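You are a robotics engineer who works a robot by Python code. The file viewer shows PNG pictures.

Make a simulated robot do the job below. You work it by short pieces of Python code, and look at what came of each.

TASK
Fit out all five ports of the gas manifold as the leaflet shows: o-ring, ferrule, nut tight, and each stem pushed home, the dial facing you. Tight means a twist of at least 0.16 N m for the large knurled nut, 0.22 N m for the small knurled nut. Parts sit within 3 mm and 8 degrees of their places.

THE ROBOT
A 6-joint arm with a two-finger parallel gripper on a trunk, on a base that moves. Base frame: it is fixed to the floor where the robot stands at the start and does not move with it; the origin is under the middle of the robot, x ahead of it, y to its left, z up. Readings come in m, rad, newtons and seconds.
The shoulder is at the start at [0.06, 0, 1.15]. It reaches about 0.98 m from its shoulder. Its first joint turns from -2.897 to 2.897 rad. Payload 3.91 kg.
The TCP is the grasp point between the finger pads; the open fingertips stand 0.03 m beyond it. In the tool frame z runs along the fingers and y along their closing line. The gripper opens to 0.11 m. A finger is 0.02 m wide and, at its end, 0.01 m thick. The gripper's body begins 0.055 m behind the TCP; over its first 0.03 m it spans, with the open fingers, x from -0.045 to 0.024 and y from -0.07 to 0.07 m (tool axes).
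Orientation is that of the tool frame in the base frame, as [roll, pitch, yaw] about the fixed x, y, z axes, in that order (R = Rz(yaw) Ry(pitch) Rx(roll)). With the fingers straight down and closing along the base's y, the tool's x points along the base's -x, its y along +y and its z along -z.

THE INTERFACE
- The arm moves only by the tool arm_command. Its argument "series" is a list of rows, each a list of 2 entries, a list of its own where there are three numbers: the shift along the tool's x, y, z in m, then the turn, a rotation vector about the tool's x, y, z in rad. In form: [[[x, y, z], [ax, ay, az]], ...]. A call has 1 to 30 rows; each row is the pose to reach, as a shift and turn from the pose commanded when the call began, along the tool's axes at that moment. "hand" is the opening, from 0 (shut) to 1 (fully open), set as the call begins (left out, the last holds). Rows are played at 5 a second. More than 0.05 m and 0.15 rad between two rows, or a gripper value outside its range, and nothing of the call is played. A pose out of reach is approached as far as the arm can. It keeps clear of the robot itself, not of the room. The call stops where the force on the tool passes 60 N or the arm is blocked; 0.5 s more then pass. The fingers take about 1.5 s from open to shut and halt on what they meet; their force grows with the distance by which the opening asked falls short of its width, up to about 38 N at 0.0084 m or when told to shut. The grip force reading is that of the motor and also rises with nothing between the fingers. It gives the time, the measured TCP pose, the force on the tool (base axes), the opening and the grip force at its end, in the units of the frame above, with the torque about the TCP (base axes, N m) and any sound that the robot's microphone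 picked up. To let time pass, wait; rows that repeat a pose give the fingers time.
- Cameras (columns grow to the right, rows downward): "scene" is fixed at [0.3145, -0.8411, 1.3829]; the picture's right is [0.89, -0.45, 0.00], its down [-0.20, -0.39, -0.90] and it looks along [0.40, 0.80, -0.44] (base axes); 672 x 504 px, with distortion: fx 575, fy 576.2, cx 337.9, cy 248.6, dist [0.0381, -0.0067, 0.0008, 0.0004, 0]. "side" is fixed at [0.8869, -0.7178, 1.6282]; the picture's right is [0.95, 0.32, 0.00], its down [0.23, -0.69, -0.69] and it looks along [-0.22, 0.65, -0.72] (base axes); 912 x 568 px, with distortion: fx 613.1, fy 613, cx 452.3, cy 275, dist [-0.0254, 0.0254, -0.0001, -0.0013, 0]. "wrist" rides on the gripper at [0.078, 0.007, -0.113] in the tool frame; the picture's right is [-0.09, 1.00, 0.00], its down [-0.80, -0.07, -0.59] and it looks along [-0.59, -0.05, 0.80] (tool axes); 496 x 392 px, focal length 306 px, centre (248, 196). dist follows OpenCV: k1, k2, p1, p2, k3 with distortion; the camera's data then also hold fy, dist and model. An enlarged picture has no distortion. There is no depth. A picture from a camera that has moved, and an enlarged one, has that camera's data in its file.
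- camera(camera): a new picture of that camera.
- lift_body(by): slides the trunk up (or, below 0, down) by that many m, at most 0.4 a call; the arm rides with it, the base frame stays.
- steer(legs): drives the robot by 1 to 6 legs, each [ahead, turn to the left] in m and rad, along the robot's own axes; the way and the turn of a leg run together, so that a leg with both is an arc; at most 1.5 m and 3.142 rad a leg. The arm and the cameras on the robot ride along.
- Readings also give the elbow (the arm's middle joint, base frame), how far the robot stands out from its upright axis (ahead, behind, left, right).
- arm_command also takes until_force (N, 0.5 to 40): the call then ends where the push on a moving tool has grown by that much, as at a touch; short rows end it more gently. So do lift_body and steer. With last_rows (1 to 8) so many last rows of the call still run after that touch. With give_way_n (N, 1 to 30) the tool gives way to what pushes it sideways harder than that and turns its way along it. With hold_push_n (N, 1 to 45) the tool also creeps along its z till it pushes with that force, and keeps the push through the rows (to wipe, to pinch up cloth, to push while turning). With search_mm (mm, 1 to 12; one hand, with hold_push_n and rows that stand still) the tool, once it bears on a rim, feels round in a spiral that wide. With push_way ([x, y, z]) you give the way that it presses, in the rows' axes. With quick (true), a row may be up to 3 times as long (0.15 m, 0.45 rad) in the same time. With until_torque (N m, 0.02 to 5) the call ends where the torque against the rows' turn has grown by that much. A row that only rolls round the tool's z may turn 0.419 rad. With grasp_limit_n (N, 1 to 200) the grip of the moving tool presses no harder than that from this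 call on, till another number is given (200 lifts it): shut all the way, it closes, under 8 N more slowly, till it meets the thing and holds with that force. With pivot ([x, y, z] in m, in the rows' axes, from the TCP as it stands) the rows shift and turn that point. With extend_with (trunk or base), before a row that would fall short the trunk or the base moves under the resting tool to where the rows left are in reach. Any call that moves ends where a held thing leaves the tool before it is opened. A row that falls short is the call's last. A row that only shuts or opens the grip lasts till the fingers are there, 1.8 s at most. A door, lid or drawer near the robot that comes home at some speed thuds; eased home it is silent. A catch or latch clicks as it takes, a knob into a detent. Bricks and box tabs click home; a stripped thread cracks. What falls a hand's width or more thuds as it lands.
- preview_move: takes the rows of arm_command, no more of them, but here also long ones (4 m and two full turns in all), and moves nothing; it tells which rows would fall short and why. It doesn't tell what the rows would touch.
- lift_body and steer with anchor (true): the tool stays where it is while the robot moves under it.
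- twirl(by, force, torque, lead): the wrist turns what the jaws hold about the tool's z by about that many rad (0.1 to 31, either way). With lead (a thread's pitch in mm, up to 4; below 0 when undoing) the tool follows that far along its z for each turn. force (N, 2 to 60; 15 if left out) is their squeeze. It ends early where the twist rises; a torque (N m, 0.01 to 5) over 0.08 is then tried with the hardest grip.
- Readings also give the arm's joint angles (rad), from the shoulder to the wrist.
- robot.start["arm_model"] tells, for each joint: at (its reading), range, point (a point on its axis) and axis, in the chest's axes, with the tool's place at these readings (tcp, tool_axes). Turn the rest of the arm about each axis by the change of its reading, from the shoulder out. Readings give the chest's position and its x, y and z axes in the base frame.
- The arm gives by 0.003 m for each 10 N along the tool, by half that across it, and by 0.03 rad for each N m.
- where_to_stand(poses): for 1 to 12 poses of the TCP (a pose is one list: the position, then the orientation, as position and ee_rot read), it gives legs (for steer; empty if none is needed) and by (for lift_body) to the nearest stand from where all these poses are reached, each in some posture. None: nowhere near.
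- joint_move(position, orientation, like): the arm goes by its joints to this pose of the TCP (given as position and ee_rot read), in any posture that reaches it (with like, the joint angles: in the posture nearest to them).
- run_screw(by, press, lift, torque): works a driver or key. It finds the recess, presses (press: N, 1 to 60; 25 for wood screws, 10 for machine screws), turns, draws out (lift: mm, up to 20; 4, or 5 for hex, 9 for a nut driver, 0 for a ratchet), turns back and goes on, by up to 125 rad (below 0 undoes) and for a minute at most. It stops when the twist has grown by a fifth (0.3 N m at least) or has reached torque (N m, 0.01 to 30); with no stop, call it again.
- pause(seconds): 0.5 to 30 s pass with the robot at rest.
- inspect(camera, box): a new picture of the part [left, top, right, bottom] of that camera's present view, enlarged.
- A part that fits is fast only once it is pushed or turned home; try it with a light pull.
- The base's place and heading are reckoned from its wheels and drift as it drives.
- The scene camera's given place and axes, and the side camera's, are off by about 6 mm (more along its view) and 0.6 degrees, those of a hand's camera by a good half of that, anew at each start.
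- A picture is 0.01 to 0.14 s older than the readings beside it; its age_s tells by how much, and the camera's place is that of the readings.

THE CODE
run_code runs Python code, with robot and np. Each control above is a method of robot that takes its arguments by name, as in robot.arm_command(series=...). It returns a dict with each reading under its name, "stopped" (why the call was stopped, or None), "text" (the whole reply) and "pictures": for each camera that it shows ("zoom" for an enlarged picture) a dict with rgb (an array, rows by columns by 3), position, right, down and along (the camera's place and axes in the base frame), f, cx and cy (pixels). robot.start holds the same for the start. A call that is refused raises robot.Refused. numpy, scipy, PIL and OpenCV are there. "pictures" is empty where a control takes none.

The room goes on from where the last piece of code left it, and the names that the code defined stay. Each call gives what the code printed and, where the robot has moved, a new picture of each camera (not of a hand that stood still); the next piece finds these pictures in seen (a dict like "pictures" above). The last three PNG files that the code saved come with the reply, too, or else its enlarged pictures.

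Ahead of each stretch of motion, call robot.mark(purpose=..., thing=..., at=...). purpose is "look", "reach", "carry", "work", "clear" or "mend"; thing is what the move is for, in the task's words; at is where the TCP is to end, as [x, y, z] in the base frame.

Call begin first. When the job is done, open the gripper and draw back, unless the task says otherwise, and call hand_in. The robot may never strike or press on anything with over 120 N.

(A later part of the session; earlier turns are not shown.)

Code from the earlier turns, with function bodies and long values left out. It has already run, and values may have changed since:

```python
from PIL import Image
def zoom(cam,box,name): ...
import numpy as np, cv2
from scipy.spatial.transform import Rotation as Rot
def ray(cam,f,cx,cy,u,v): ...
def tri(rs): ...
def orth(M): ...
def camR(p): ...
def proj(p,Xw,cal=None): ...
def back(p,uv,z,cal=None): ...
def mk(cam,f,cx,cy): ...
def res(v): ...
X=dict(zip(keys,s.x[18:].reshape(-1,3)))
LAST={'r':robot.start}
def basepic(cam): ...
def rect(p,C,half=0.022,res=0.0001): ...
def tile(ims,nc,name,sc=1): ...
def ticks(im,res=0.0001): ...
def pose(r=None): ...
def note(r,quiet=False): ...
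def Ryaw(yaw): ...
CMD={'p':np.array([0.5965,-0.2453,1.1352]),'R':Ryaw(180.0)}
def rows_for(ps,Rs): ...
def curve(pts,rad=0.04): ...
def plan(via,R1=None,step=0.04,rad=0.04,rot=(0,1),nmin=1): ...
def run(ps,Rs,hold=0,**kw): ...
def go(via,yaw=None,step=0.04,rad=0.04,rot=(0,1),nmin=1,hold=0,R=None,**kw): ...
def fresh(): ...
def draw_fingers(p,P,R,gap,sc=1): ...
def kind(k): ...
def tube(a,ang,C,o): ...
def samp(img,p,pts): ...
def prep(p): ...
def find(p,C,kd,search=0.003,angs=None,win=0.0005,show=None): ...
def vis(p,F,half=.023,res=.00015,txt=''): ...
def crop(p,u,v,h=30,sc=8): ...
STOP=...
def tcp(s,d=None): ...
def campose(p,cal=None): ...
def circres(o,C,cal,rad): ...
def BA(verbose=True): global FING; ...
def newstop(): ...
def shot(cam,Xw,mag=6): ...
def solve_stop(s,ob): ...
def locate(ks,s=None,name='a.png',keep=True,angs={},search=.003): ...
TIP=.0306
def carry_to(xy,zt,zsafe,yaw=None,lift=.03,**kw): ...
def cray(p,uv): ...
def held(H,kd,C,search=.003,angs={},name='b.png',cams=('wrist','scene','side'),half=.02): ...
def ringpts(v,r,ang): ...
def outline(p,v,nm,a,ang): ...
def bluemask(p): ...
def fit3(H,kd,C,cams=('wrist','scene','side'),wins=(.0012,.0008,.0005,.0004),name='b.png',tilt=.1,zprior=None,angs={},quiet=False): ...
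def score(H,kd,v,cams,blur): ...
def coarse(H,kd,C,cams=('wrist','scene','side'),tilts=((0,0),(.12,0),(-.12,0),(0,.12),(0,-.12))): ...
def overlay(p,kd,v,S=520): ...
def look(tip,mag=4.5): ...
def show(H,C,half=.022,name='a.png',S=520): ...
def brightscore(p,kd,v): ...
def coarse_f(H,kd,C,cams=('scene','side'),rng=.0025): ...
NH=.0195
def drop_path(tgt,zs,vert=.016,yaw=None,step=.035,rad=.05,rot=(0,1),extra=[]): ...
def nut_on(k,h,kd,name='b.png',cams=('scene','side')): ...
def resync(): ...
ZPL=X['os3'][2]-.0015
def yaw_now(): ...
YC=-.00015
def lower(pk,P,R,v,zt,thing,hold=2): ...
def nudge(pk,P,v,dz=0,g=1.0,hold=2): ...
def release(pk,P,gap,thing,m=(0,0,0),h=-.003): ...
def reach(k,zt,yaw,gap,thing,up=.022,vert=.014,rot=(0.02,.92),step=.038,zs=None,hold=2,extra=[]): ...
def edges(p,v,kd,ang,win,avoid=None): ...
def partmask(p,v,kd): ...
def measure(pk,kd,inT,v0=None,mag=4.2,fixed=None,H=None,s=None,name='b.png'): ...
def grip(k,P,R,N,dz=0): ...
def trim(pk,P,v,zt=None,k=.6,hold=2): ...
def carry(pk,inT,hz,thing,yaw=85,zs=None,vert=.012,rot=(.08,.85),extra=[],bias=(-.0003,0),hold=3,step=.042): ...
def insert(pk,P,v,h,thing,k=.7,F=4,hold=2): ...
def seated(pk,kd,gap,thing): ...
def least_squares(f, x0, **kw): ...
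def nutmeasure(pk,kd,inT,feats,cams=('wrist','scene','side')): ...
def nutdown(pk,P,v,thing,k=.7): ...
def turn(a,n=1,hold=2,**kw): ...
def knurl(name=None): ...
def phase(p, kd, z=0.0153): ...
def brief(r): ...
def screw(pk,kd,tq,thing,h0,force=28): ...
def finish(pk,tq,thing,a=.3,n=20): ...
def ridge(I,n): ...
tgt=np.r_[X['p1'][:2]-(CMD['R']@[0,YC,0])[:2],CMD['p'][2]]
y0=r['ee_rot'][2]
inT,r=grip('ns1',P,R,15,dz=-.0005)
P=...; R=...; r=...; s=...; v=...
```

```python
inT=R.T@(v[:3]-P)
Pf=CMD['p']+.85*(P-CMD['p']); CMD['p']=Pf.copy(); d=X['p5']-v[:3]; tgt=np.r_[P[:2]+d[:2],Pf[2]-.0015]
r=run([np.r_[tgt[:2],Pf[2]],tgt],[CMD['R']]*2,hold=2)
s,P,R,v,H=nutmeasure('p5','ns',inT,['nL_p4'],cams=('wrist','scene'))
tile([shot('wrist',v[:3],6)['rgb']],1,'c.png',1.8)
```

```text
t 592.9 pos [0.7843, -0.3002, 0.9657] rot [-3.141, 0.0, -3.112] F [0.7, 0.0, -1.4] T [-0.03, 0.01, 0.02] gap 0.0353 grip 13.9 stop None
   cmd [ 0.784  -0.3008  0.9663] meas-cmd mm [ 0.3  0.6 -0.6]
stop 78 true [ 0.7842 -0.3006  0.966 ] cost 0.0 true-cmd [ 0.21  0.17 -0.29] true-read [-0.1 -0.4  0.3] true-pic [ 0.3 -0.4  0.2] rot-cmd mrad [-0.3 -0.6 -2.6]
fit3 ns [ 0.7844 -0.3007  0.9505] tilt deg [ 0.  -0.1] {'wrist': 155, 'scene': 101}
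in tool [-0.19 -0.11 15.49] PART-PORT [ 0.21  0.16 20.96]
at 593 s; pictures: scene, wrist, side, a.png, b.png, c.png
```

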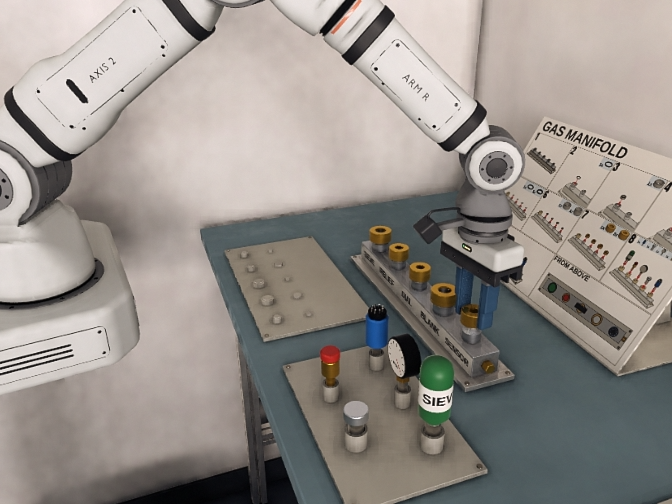

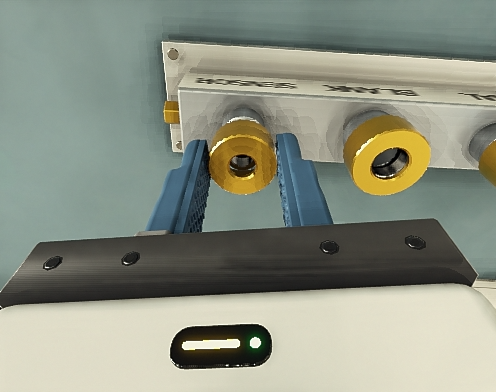

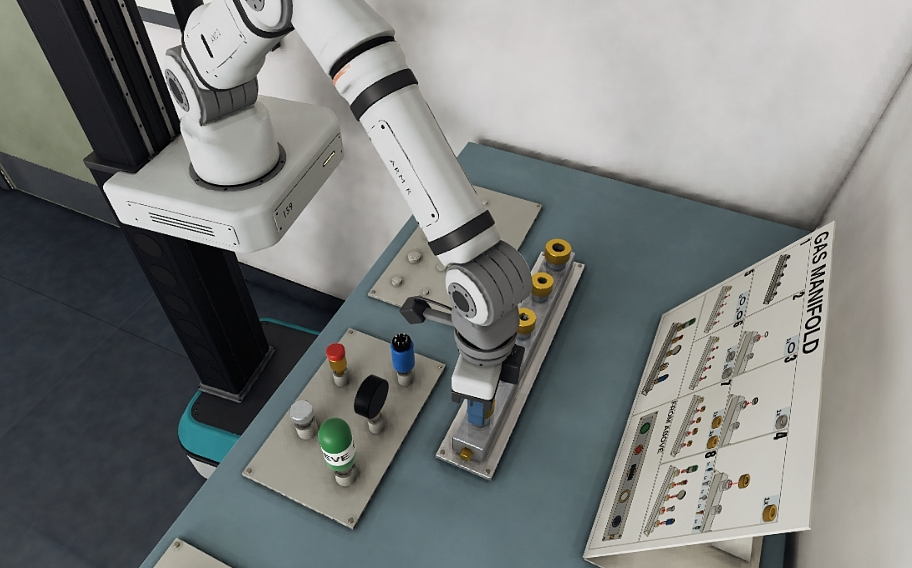

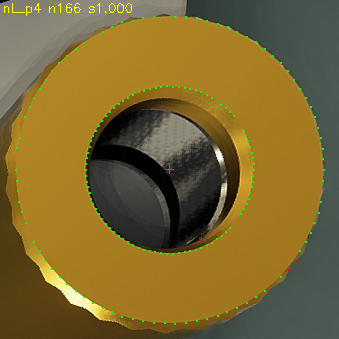

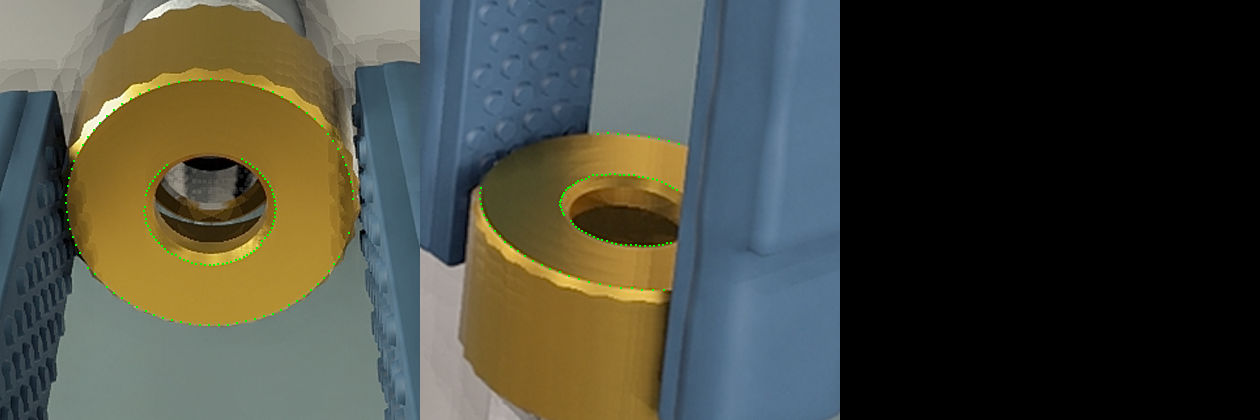

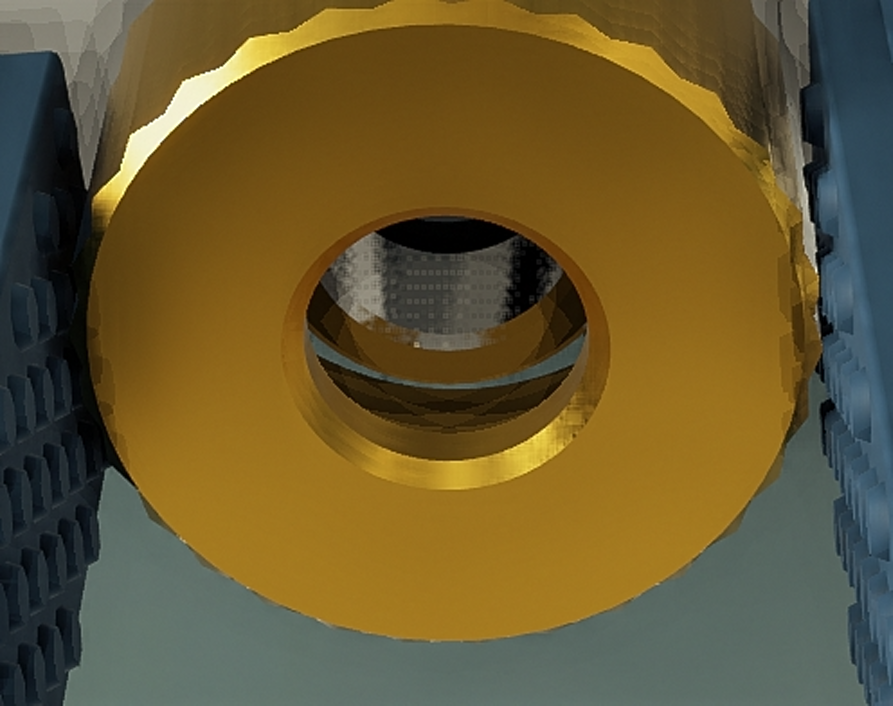

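```python
inT=R.T@(v[:3]-P)
r=nutdown('p5',P,v,'small knurled nut onto SENSOR port')
s,P,R,v,H=nutmeasure('p5','ns',inT,['nL_p4'],cams=('wrist','scene')); d=v[:3]-X['p5']
if np.hypot(*d[:2])<.0003 and d[2]<.0170:
    r=screw('p5','ns',.32,'small knurled nut on SENSOR port',d[2]+.0002,force=28)
```

```text
shift [-0.15 -0.11  0.  ] h 0.004460522359073529
t 595.2 pos [0.7844, -0.3013, 0.9602] rot [-3.141, 0.0, -3.112] F [0.7, 1.8, -1.8] T [0.03, -0.04, -0.05] gap 0.0353 grip 14.7 stop stopped in row 9: the force on the tool changed by as much as was asked; the commanded pose now lies on the row's line, as far along as the tool got
stop 79 true [ 0.784  -0.3007  0.9612] cost 0.2 true-cmd [-0.03  0.03  1.02] true-read [-0.4  0.6  1. ] true-pic [ 0.  -0.  -0.5] rot-cmd mrad [ 0.2  0.1 -2.9]
fit3 ns [ 0.7842 -0.3008  0.9455] tilt deg [-0. -0.] {'wrist': 148, 'scene': 97}
in tool [-0.28 -0.09 15.74] PART-PORT [ 0.04  0.06 15.94]
to seat about 18.603116352283717 first 5
t 646.7 pos [0.7834, -0.3003, 0.957] rot [3.132, 0.002, 0.046] F [-0.7, -0.1, 0.4] T [-0.02, 0.01, 0.02] gap 0.0538 grip 0.0 stop None
['mean force: [-0.15, -0.04, -0.22]', 'joint angles: [0.51, 0.829, 0.0, 1.511, -0.014, 0.796, 2.595]', 'fingers rolled: 15.691', 'strokes: 6']
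t 680.6 pos [0.7845, -0.301, 0.9556] rot [3.14, -0.007, -3.119] F [0.1, 0.0, 0.1] T [-0.03, -0.01, 0.01] gap 0.054 grip 0.0 stop the twist at the wrist rose to the torque asked for
['mean force: [-0.18, 0.02, 0.28]', 'joint angles: [0.511, 0.836, 0.0, 1.501, -0.005, 0.81, -0.534]', 'fingers rolled: 3.857', 'strokes: 4', 'stopped: the twist at the wrist rose to the torque asked for']
p5 nut-port [-0.1  -0.04 11.48] tilt [0.1 0.1]
stop 80 true [ 0.7844 -0.3008  0.9556] cost 0.4 true-cmd [-0.07  0.24 -0.03] true-read [-0.1  0.2 -0. ] true-pic [0.6 0.7 1. ] rot-cmd mrad [-1.1 -0.2  0.9]
at 681 s; pictures: scene, wrist, side, b.png, a.png
```

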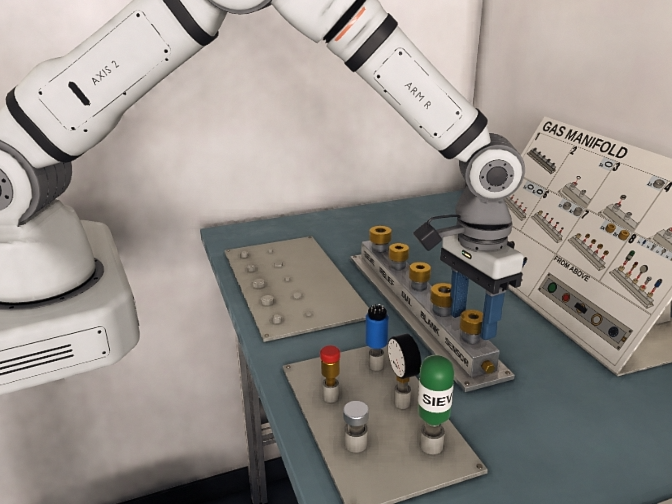

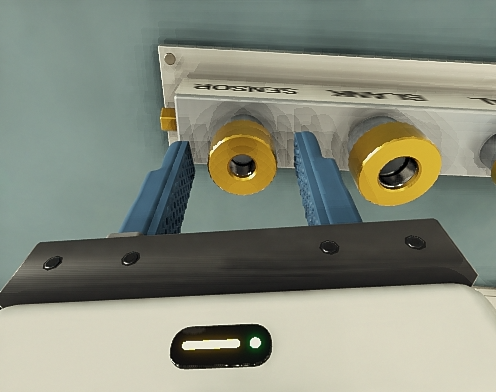

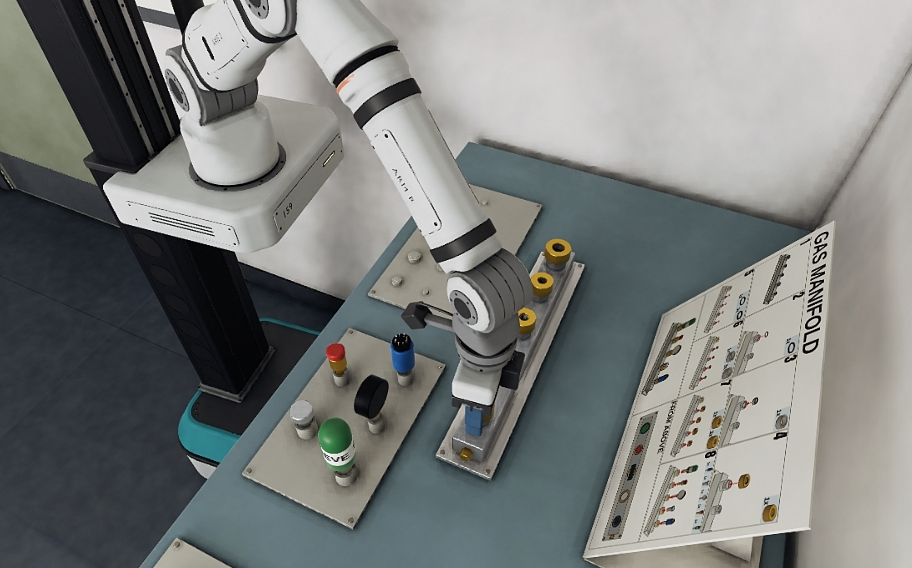

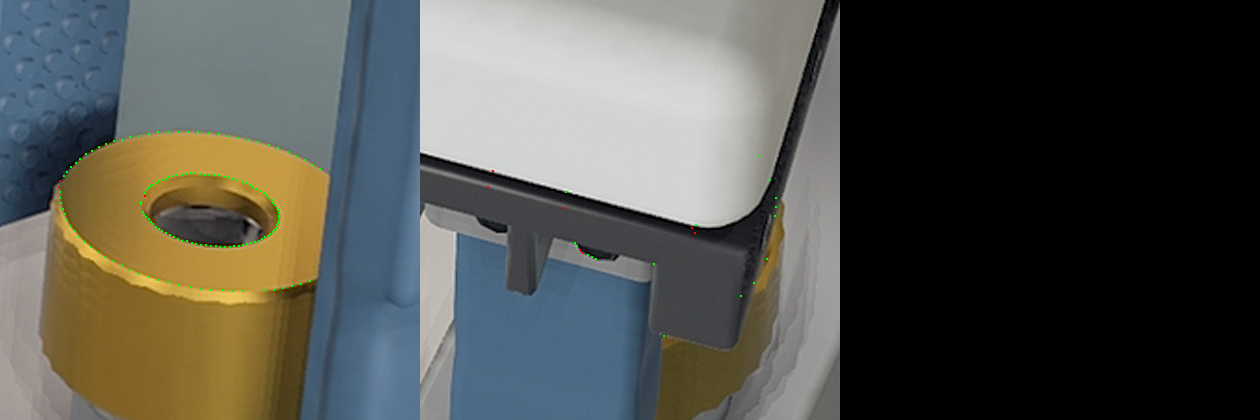

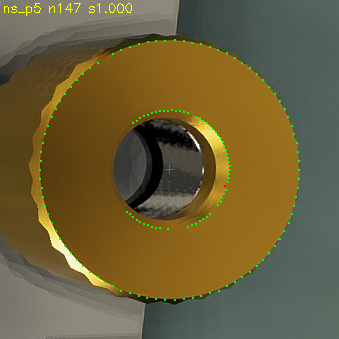

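```python
ST={'relief':[.568,-.283],'blank':[.558,-.373],'sensor':[.655,-.253],'dial':[.645,-.343],'sieve':[.632,-.432]}
SP={}
for k,c in ST.items():
    zc={'relief':.905,'blank':.895,'sensor':.915,'dial':.92,'sieve':.93}[k]
    SP[k]={'scene':shot('scene',np.r_[c,zc],4 if k in('sieve','dial') else 5),'side':shot('side',np.r_[c,zc],5.5)}
def upright(p,c,z0=.855,z1=1.01,half=.032,res=.0002):
    o=campose(p)[0]; d=np.r_[np.array(c)-o[:2],0]; d/=np.linalg.norm(d); u=np.array([d[1],-d[0],0])
    a=np.arange(-half,half,res); z=np.arange(z1,z0,-res); A,Z=np.meshgrid(a,z)
    pts=np.r_[c,0]+A[...,None]*u+Z[...,None]*np.array([0,0,1.]); uv=proj(p,pts.reshape(-1,3))-.5
    im=cv2.remap(p['rgb'],uv[:,0].reshape(A.shape).astype('f4'),uv[:,1].reshape(A.shape).astype('f4'),cv2.INTER_CUBIC)
    im=np.clip(255*(im/255.)**.75,0,255).astype('u1'); m=len(a)//2
    for zz in np.arange(np.ceil(z0*200)/200,z1,.005):
        y=int(round((z1-zz)/res)); cv2.line(im,(m-3,y),(m+3,y),(255,0,0),1)
        if round(zz*1000)%10==0: cv2.putText(im,'%d'%round(zz*1000),(0,y+4),0,.38,(255,255,0)); cv2.line(im,(26,y),(34,y),(255,255,0))
    return im
tile([upright(SP[k]['scene'],ST[k]) for k in ST],5,'a.png')
tile([upright(SP[k]['side'],ST[k],.845,1.02) for k in ST],5,'b.png')
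```

```text
at 681 s; pictures: a.png, b.png
```

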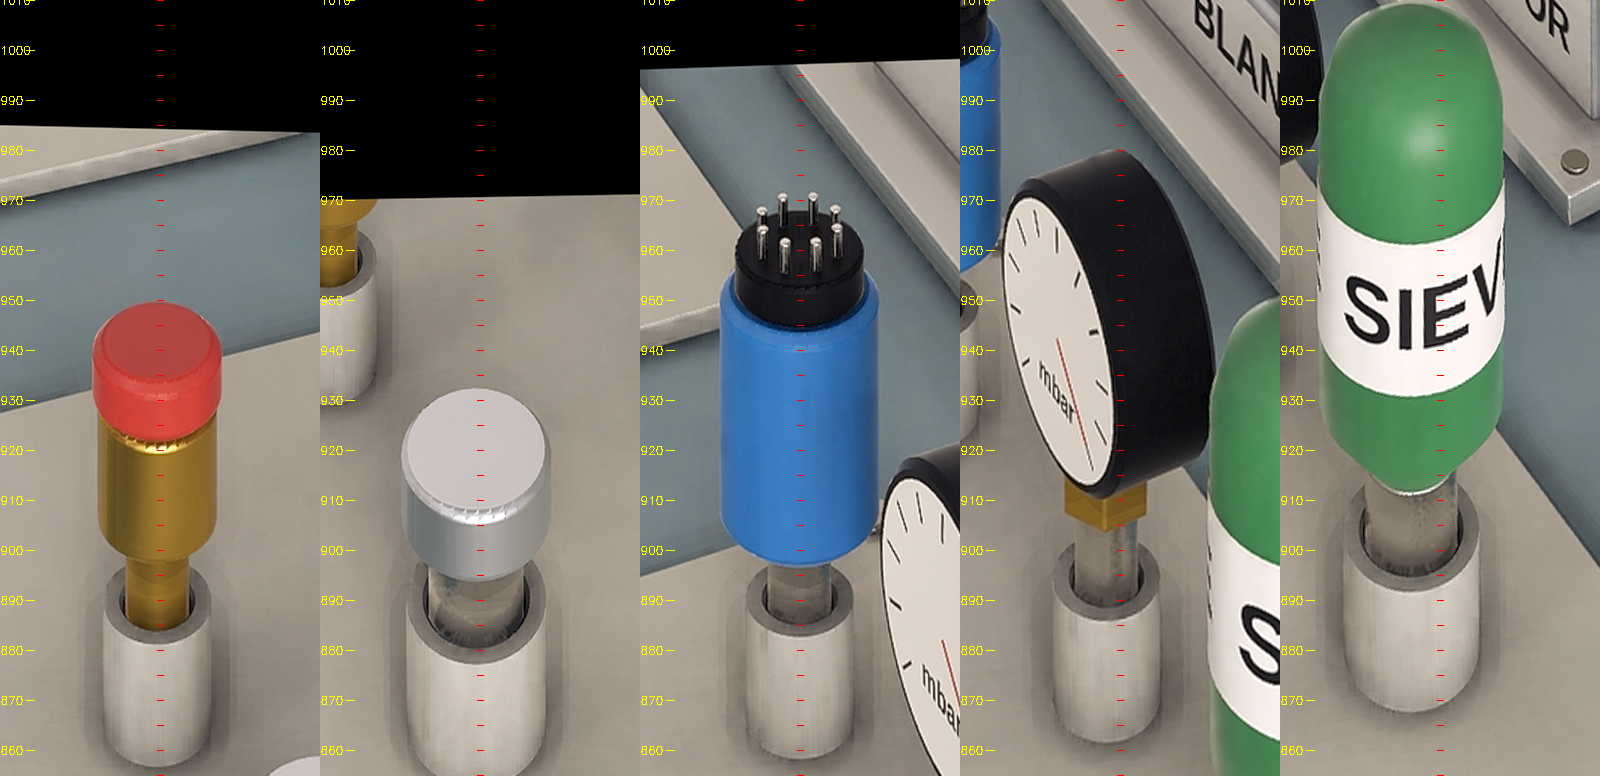

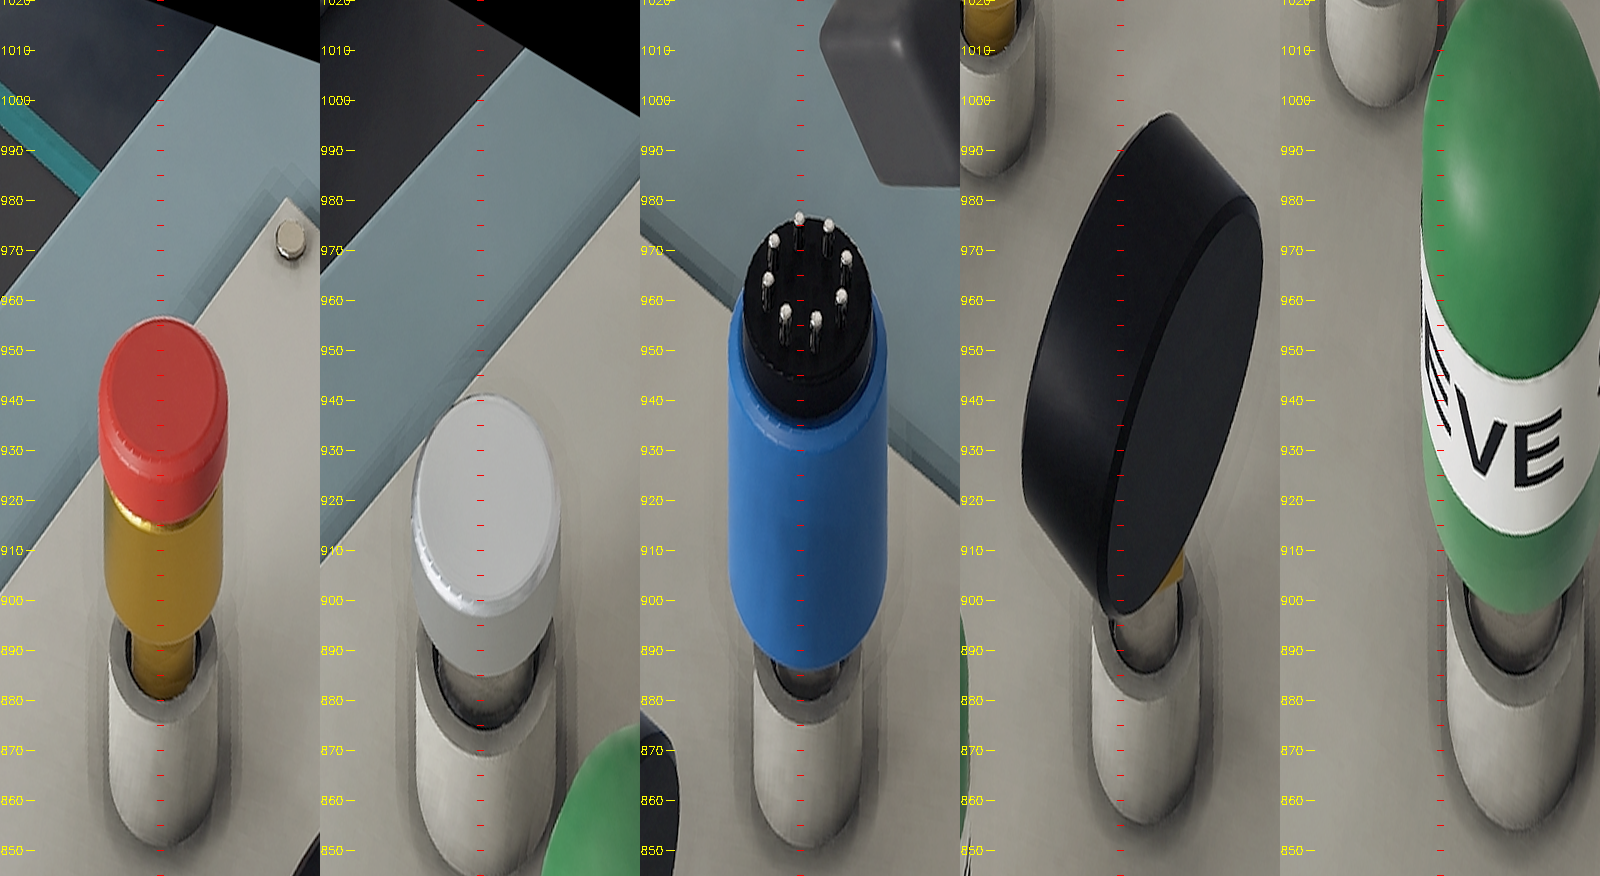

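```python
offs={'relief':(-.5,.65),'blank':(-.75,1.25),'sensor':(0,1.65),'dial':(-2.7,5.2),'sieve':(-5.75,15.2)}
def axis_from(c,ps,off):
    A=[];b=[]
    for p,e in zip(ps,off):
        o=campose(p)[0][:2]; d=np.array(c)-o; d/=np.linalg.norm(d); u=np.array([d[1],-d[0]]); q=np.array(c)+u*e*1e-3
        d=q-o; d/=np.linalg.norm(d); u=np.array([d[1],-d[0]]); A.append(u); b.append(u@o)
    return np.linalg.lstsq(np.array(A),np.array(b),rcond=None)[0]
for k in ST: ST[k]=axis_from(ST[k],[SP[k]['scene'],SP[k]['side']],offs[k]); print(k,ST[k])
tile([upright(SP[k]['scene'],ST[k]) for k in ST],5,'a.png')
print('manifold direction',np.degrees(np.arctan2(*(X['p1']-X['p5'])[1::-1])))
# dial: rectify onto upright planes parallel to the manifold
pd_={'scene':shot('scene',np.r_[ST['dial'],.94],6),'side':shot('side',np.r_[ST['dial'],.94],6)}
tile([pd_['scene']['rgb'],pd_['side']['rgb']],2,'b.png')
```

```text
relief [ 0.568  -0.2819]
blank [ 0.5581 -0.3713]
sensor [ 0.656  -0.2513]
dial [ 0.6466 -0.3358]
sieve [ 0.6379 -0.4153]
manifold direction 83.68170627848387
at 681 s; pictures: a.png, b.png
```

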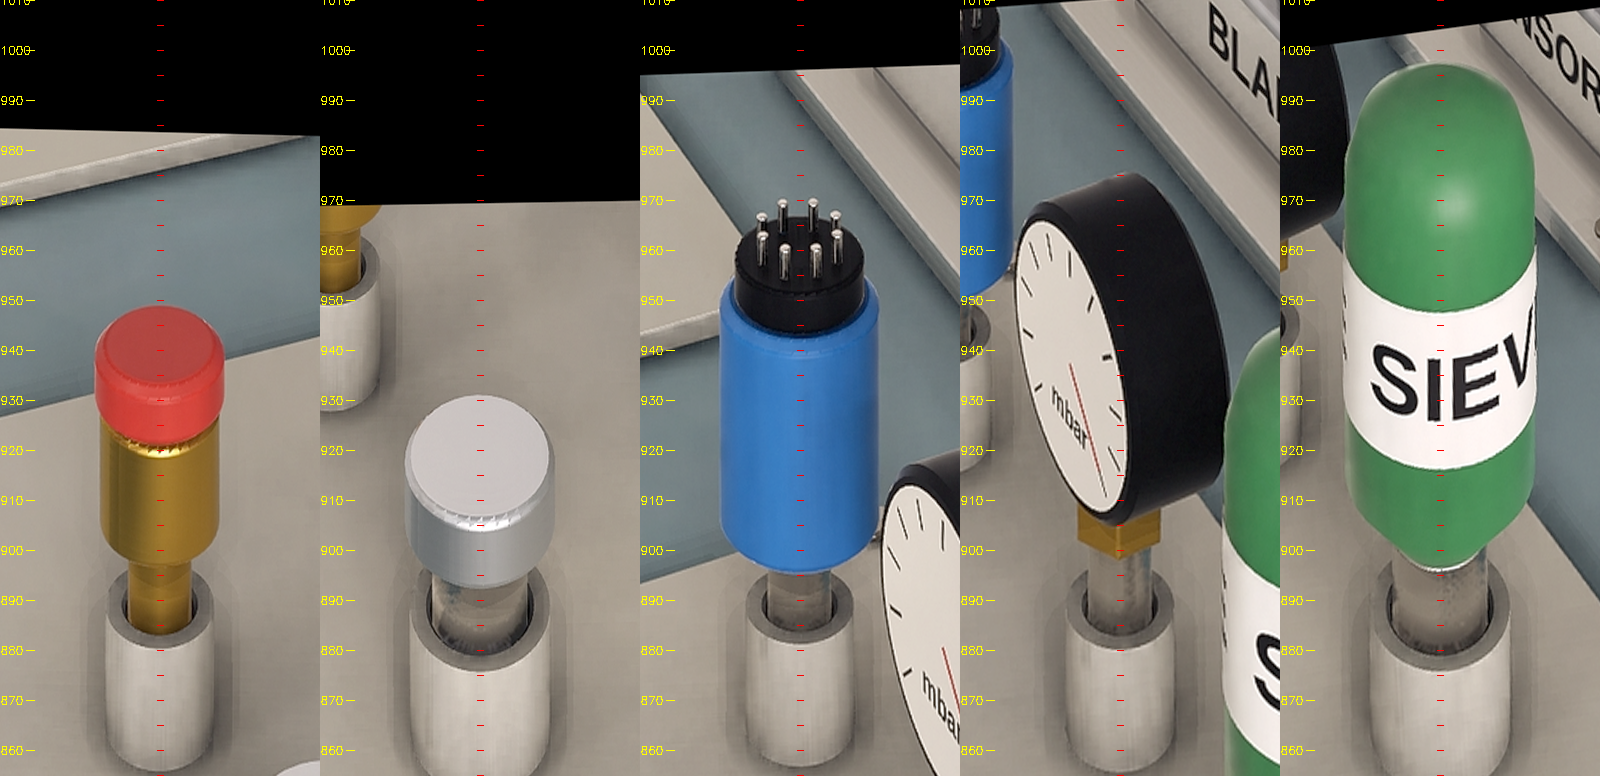

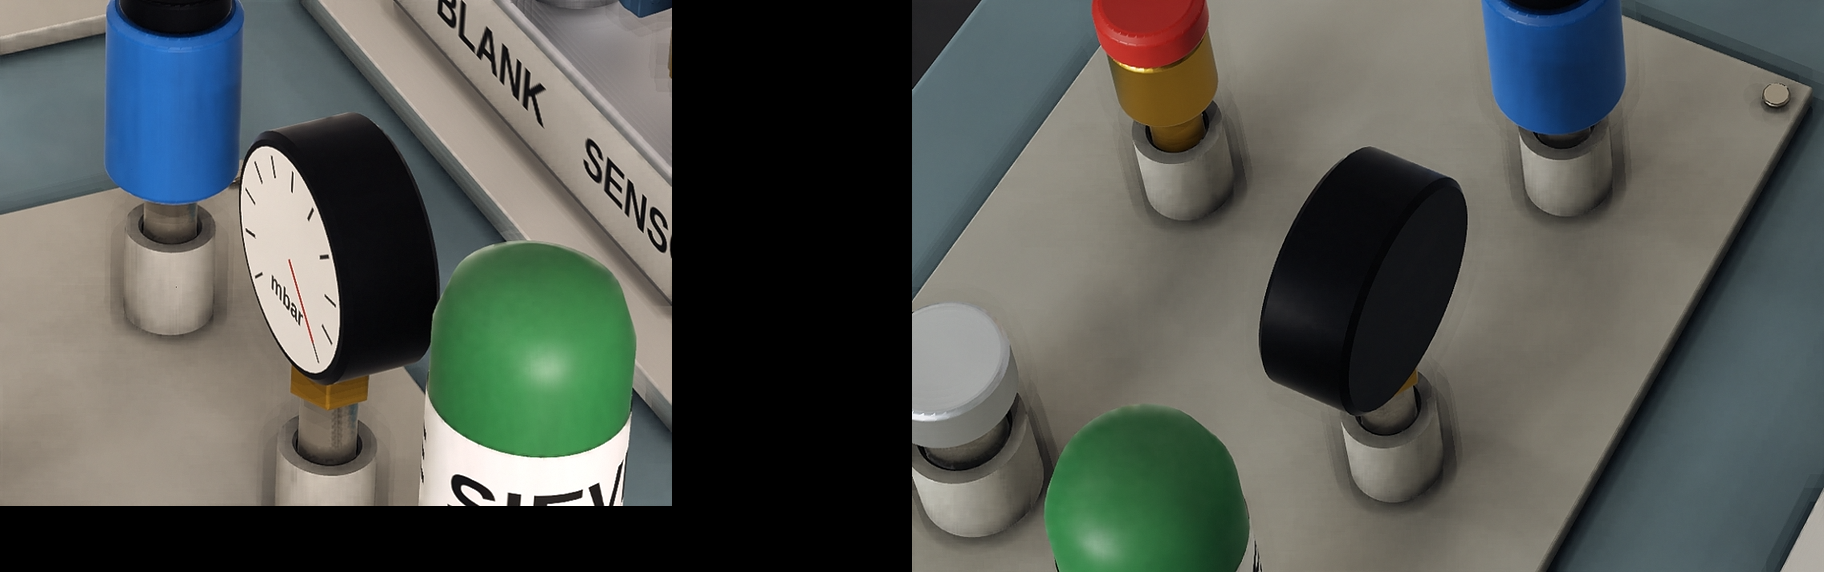

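```python
a_=back(pd_['side'],[[458,148],[543,178]],.965); print('dial axis side',np.degrees(np.arctan2(*(a_[0]-a_[1])[1::-1])))
a_=back(pd_['scene'],[[277,127],[349,113]],.965); print('dial axis scene',np.degrees(np.arctan2(*(a_[0]-a_[1])[1::-1])))
for k in ST: X[k]=np.r_[ST[k],0.8654]
r=reach('sieve',.925+TIP,86,.050,'sieve stem',up=.085,rot=(.1,.85),step=.035,zs=1.055,vert=.06)
def axis_views(c,z0,z1,cams=('scene','side','wrist'),half=.03,res=.00015,mag=None,name='a.png'):
    s=newstop(); S=STOP[s]; S['p']=(S['read']+S['pic']+CMD['p'])/3
    ps={cm:shot(cm,np.r_[c,(z0+z1)/2],(mag or 3) if cm=='wrist' else 5.5) for cm in cams}
    tile([upright(ps[cm],c,z0,z1,half,res) for cm in cams],len(cams),name); return ps
ps=axis_views(ST['sieve'],.88,.96,half=.04)
```

```text
dial axis side 176.36227554450852
dial axis scene 170.9647084469387
Traceback (most recent call last):
  File "code100", line 5, in <module>
    r=reach('sieve',.925+TIP,86,.050,'sieve stem',up=.085,rot=(.1,.85),step=.035,zs=1.055,vert=.06)
  File "code52", line 10, in reach
    pv=robot.preview_move(series=rows_for(ps,Rs))['text']
       ~~~~~~~~~~~~~~~~~~^^^^^^^^^^^^^^^^^^^^^^^^
Refused: the rows must be a list of 1 to 30 entries
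at 681 s; pictures: none, as the robot has not moved
```

```python
print(CMD, yaw_now())
print({k:np.round(v,4) for k,v in X.items() if k in ('p1','p2','p3','p4','p5','nLa','ns_p2','ns_p3','nL_p4','ns_p5','sieve','relief','dial','blank','sensor')})
print(ST)
```

```text
{'p': array([ 0.7844, -0.3008,  0.9556]), 'R': array([[-0.9997, -0.0235, -0.0068],
       [-0.0235,  0.9997,  0.0004],
       [ 0.0068,  0.0005, -1.    ]])} 181.34454382359885
{'p1': array([0.8194, 0.0173, 0.9295]), 'p2': array([ 0.8106, -0.0622,  0.9296]), 'p3': array([ 0.8018, -0.1418,  0.9295]), 'p4': array([ 0.793 , -0.2213,  0.9296]), 'p5': array([ 0.7842, -0.3009,  0.9295]), 'relief': array([ 0.568 , -0.2819,  0.8654]), 'blank': array([ 0.5581, -0.3713,  0.8654]), 'sensor': array([ 0.656 , -0.2513,  0.8654]), 'nLa': array([0.8194, 0.0173, 0.9412]), 'ns_p2': array([ 0.8106, -0.0622,  0.941 ]), 'ns_p3': array([ 0.8018, -0.1418,  0.9409]), 'nL_p4': array([ 0.793 , -0.2213,  0.9411]), 'ns_p5': array([ 0.7842, -0.3009,  0.941 ]), 'dial': array([ 0.6466, -0.3358,  0.8654]), 'sieve': array([ 0.6379, -0.4153,  0.8654])}
{'relief': array([ 0.568 , -0.2819]), 'blank': array([ 0.5581, -0.3713]), 'sensor': array([ 0.656 , -0.2513]), 'dial': array([ 0.6466, -0.3358]), 'sieve': array([ 0.6379, -0.4153])}
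at 681 s; pictures: none, as the robot has not moved
```

```python
robot.inspect(camera='scene',box=[150,150,450,375])
```

```text
at 681 s; pictures: 664_zoom.png
```

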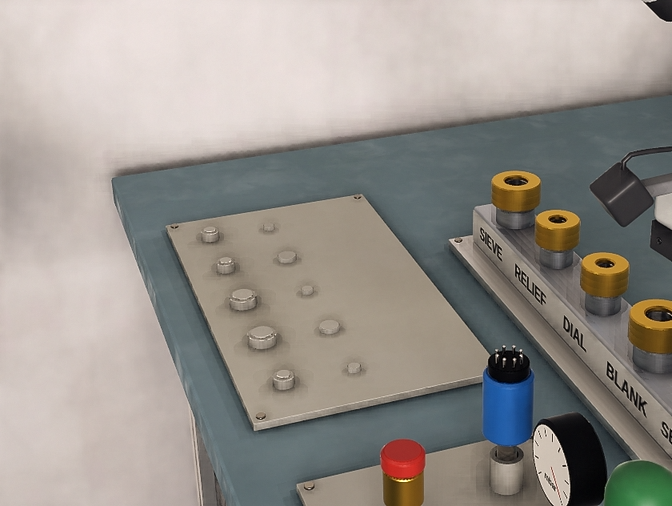

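```python
a=robot.camera(camera='scene')['pictures']['scene']['rgb']; b=robot.camera(camera='side')['pictures']['side']['rgb']
Image.fromarray(a).save('a.png'); Image.fromarray(b).save('b.png')
print(LAST['r']['joint angles'], LAST['r'].keys())
```

```text
[0.511, 0.836, 0.0, 1.501, -0.005, 0.81, -0.534] dict_keys(['stopped', 'text', 'clock', 'position', 'ee_rot', 'wrist_force', 'mean force', 'ft_torque', 'finger_gap', 'gripper_force', 'joint angles', 'elbow', 'trunk travel left (down, up)', 'robot x, y, heading', 'stands out', 'chest position', 'chest axes', 'fingers rolled', 'strokes', 'pictures'])
at 681 s; pictures: a.png, b.png
```

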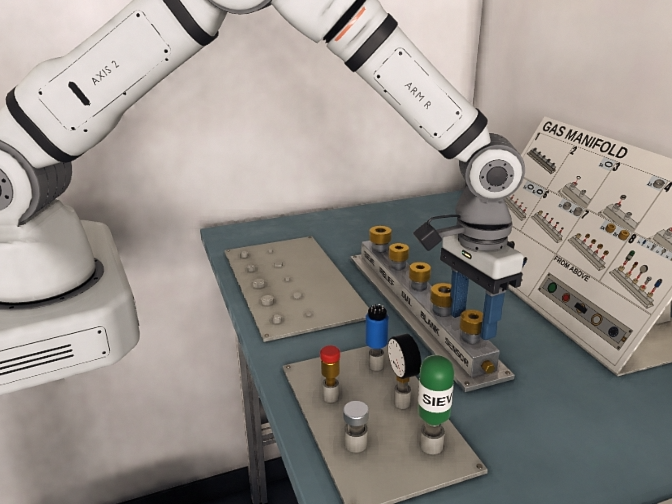

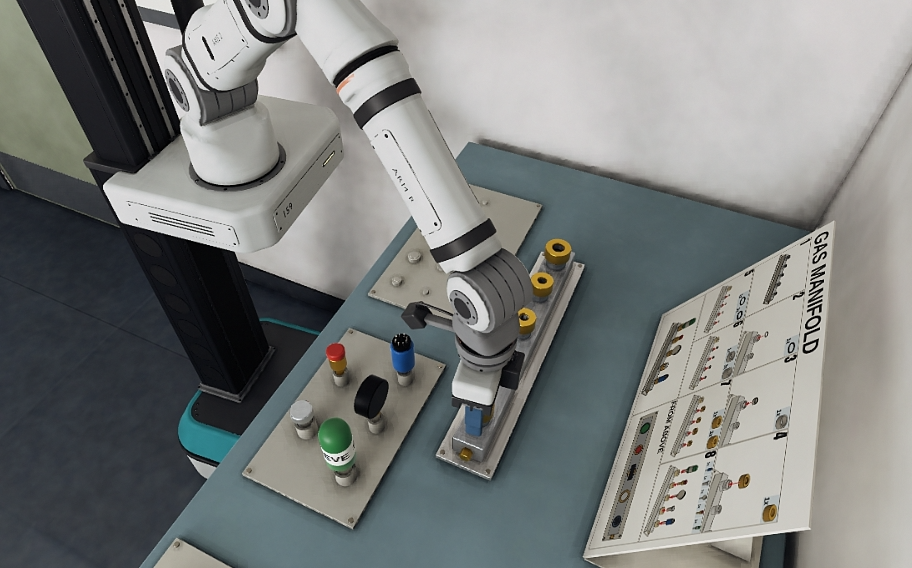

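```python
a=robot.inspect(camera='scene',box=[530,225,672,365])['pictures']['zoom']['rgb']
b=robot.inspect(camera='side',box=[590,380,760,550])['pictures']['zoom']['rgb']
Image.fromarray(a).save('a.png'); Image.fromarray(np.rot90(b)).save('b.png')
```

```text
at 681 s; pictures: a.png, b.png
```

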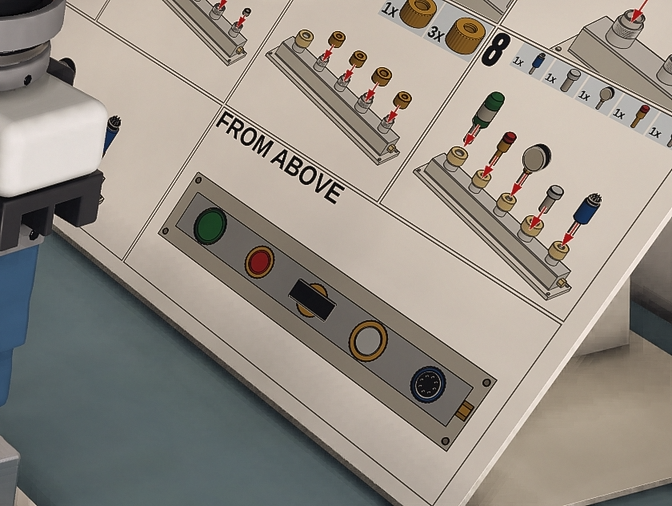

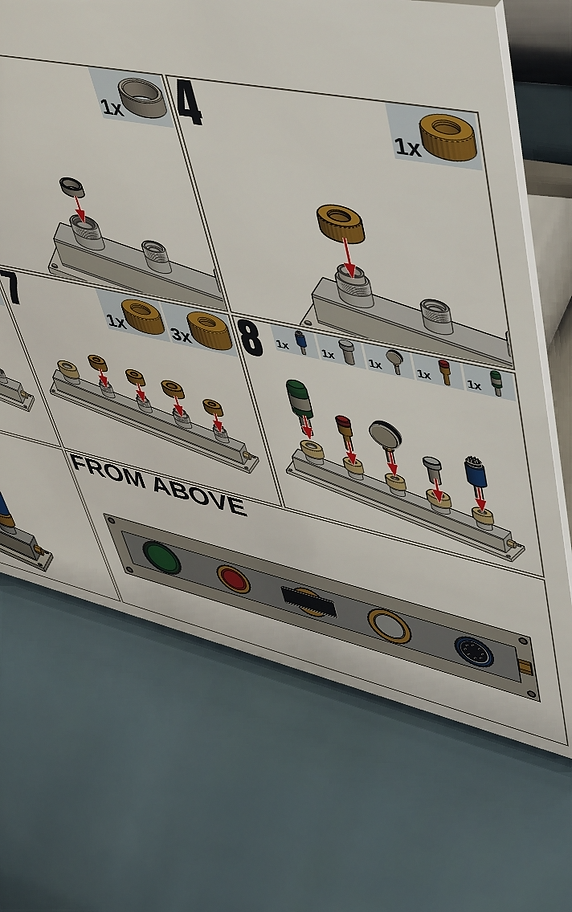

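```python
def path(via,yaw,vert,nv,step=.04,rot=(.03,.85),rad=.04,pw=1.6):
    """via[-1] is the goal; the last `vert` m are a straight, slowing descent in nv rows"""
    tgt=np.array(via[-1],float); top=tgt+[0,0,vert]
    R1=yaw if isinstance(yaw,np.ndarray) else Ryaw(yaw)
    R0=CMD['R']; c,s=curve([CMD['p']]+list(via[:-1])+[top],rad); rv=Rot.from_matrix(R0.T@R1).as_rotvec()
    vend=vert*(1-(1-1/nv)**pw)
    for N in range(3,31):
        # speed profile: ramp up, cruise, ramp down to the descent's first step
        i=np.arange(N)+.5; up=np.clip(i/(.22*N),0,1); dn=np.clip((N-i)/(.25*N),0,1)
        lo,hi=0,1
        for _ in range(40):
            V=(lo+hi)/2; v=np.minimum(V*up,min(vend,V)+(V-min(vend,V))*dn)
            if v.sum()>s[-1]: hi=V
            else: lo=V
        u=np.cumsum(v)/v.sum(); w=np.clip((u-rot[0])/(rot[1]-rot[0]),0,1)
        if v.max()<=step and np.max(np.diff(np.r_[0,w]))*np.linalg.norm(rv)<=.145: break
    else: raise ValueError('too long')
    ps=list(np.array([np.interp(u*s[-1],s,c[:,k]) for k in range(3)]).T); Rs=[R0@Rot.from_rotvec(rv*x).as_matrix() for x in w]
    t=np.arange(1,nv+1)/nv
    return ps+[top+(tgt-top)*x for x in 1-(1-t)**pw],Rs+[R1]*nv
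def axis_views(c,z0=.86,z1=1.0,half=.032,res=.0002,cams=('scene','side'),name='a.png',mag=None):
    ps=[]
    for cam in cams:
        m=mag or (2.0 if cam=='wrist' else 5)
        ps.append(shot(cam,np.r_[c[:2],(z0+z1)/2],m))
    tile([upright(p,c[:2],z0,z1,half,res) for p in ps],len(ps),name); return ps
c=X['sieve']; a=CMD['p']; tgt=np.array([c[0],c[1],.925+TIP])
ps,Rs=path([a+[0,0,.085],[c[0],c[1],1.06],tgt],86,.045,5,step=.038)
print(len(ps)); print(np.round(np.c_[np.array(ps),[np.degrees(np.arctan2(R[1,0],R[0,0])) for R in Rs]],3))
print(robot.preview_move(series=rows_for(ps,Rs))['text'])
```

```text
22
[[   0.784   -0.301    0.958 -178.655]
 [   0.784   -0.301    0.967 -179.489]
 [   0.784   -0.301    0.981  175.11 ]
 [   0.784   -0.301    1.     167.547]
 [   0.782   -0.303    1.021  159.466]
 [   0.772   -0.311    1.037  151.385]
 [   0.756   -0.323    1.044  143.305]
 [   0.74    -0.336    1.046  135.224]
 [   0.724   -0.348    1.049  127.143]
 [   0.707   -0.361    1.051  119.062]
 [   0.691   -0.374    1.053  110.981]
 [   0.674   -0.387    1.055  102.901]
 [   0.658   -0.4      1.056   94.82 ]
 [   0.644   -0.41     1.047   87.244]
 [   0.639   -0.415    1.031   86.   ]
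 [   0.638   -0.415    1.015   86.   ]
 [   0.638   -0.415    1.001   86.   ]
 [   0.638   -0.415    0.987   86.   ]
 [   0.638   -0.415    0.975   86.   ]
 [   0.638   -0.415    0.966   86.   ]
 [   0.638   -0.415    0.959   86.   ]
 [   0.638   -0.415    0.956   86.   ]]
every row is in reach
at 681 s; pictures: scene, wrist, side
```

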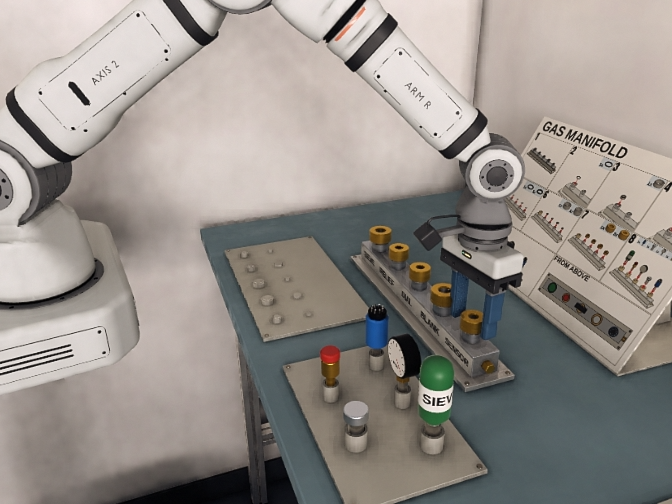

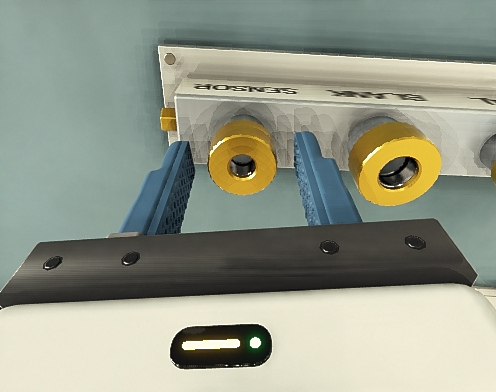

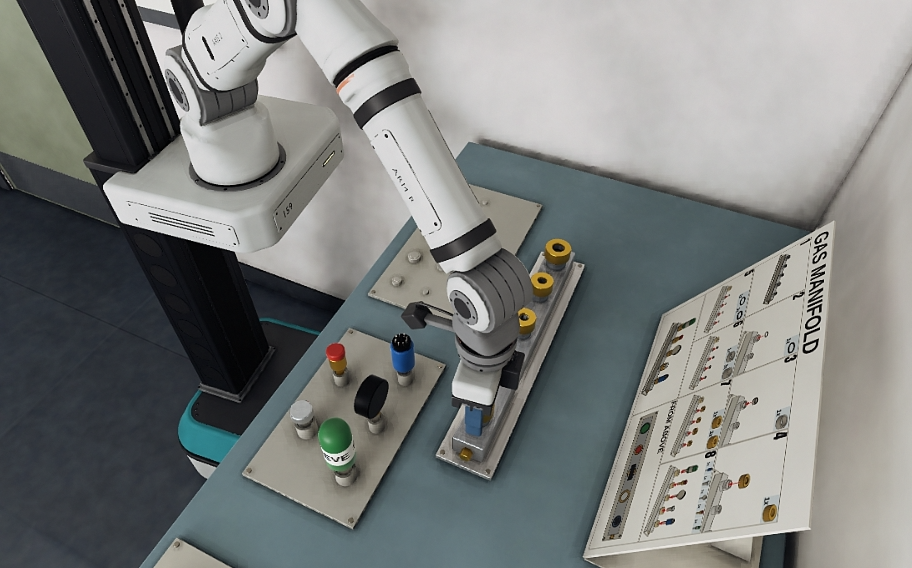

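```python
robot.mark(purpose='reach',thing='sieve stem',at=tgt.tolist())
r=run(ps,Rs,hold=3)
s=newstop(); print(tcp(s)[0]-CMD['p'])
pv=axis_views(X['sieve'],.86,1.02,half=.05,res=.00025,cams=('scene','side','wrist'))
```

```text
t 685.7 pos [0.6364, -0.4152, 0.9553] rot [3.138, 0.002, 1.503] F [-0.6, -0.3, 0.1] T [0.0, -0.01, -0.03] gap 0.054 grip 0.1 stop None
   cmd [ 0.6379 -0.4153  0.9556] meas-cmd mm [-1.5  0.1 -0.3]
[-0.001   0.0001 -0.0002]
at 686 s; pictures: scene, wrist, side, a.png
```

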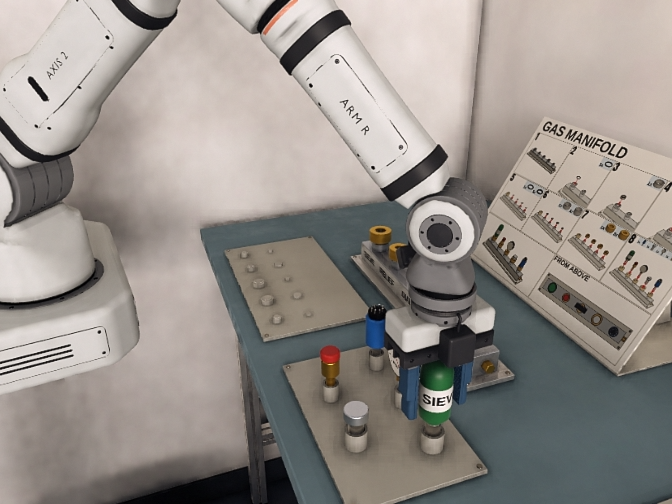

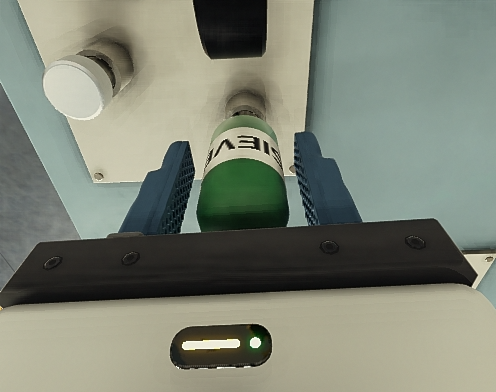

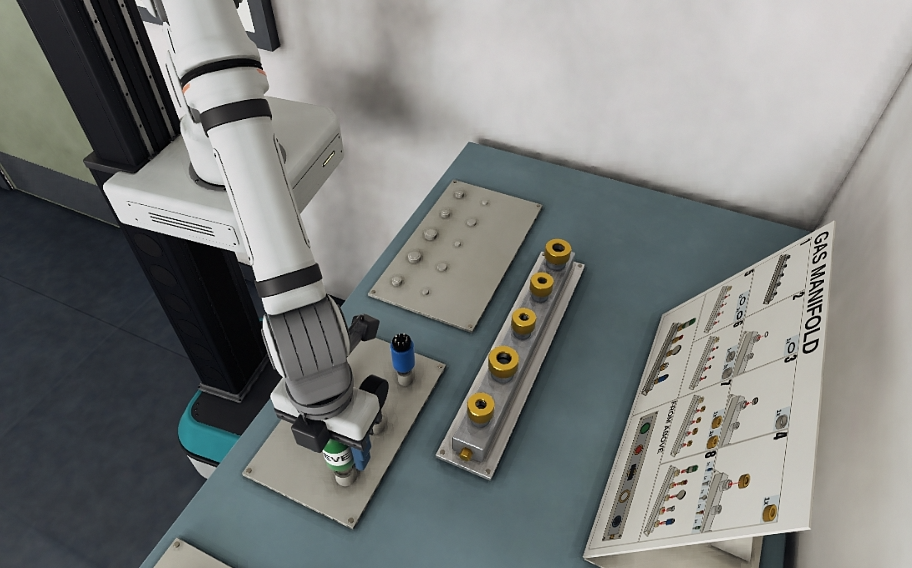

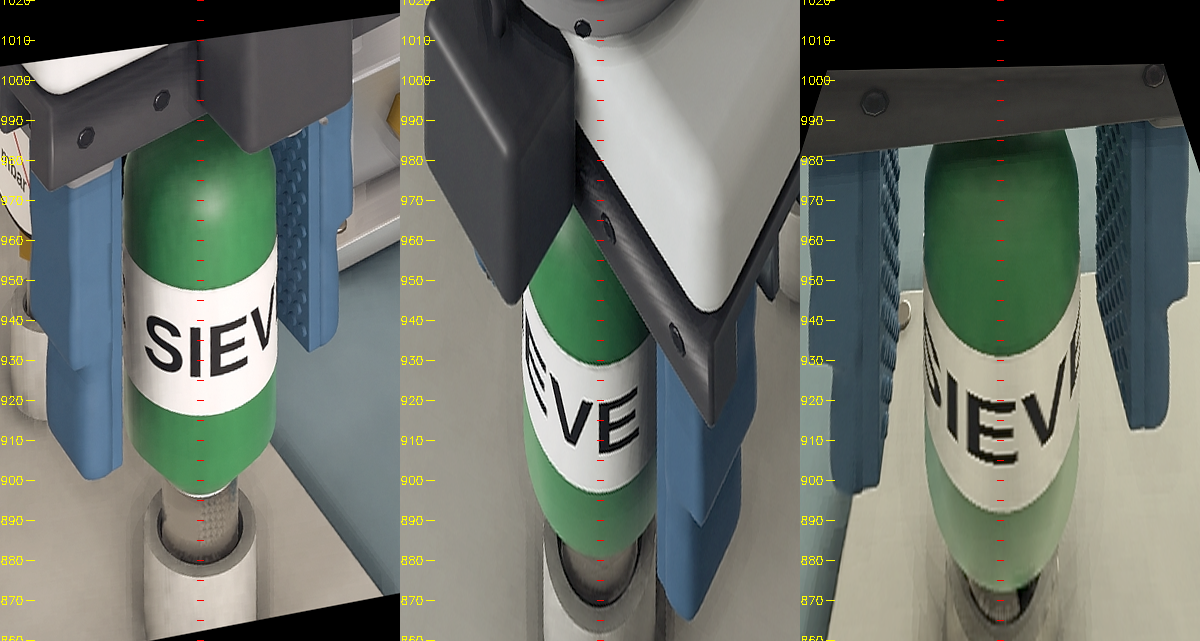

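```python
r=run([CMD['p']],[CMD['R']],hand=0.0,grasp_limit_n=200)
s=newstop(); print(tcp(s)[0]-CMD['p'])
pv=axis_views(X['sieve'],.86,1.02,half=.05,res=.00025,cams=('scene','side','wrist'))
```

```text
t 686.9 pos [0.6367, -0.4153, 0.9557] rot [3.139, 0.002, 1.501] F [-0.2, 0.2, 0.9] T [0.01, 0.03, -0.01] gap 0.0372 grip 37.5 stop None
   cmd [ 0.6379 -0.4153  0.9556] meas-cmd mm [-1.2 -0.   0.1]
[-0.0007  0.      0.0002]
at 687 s; pictures: scene, wrist, side, a.png
```

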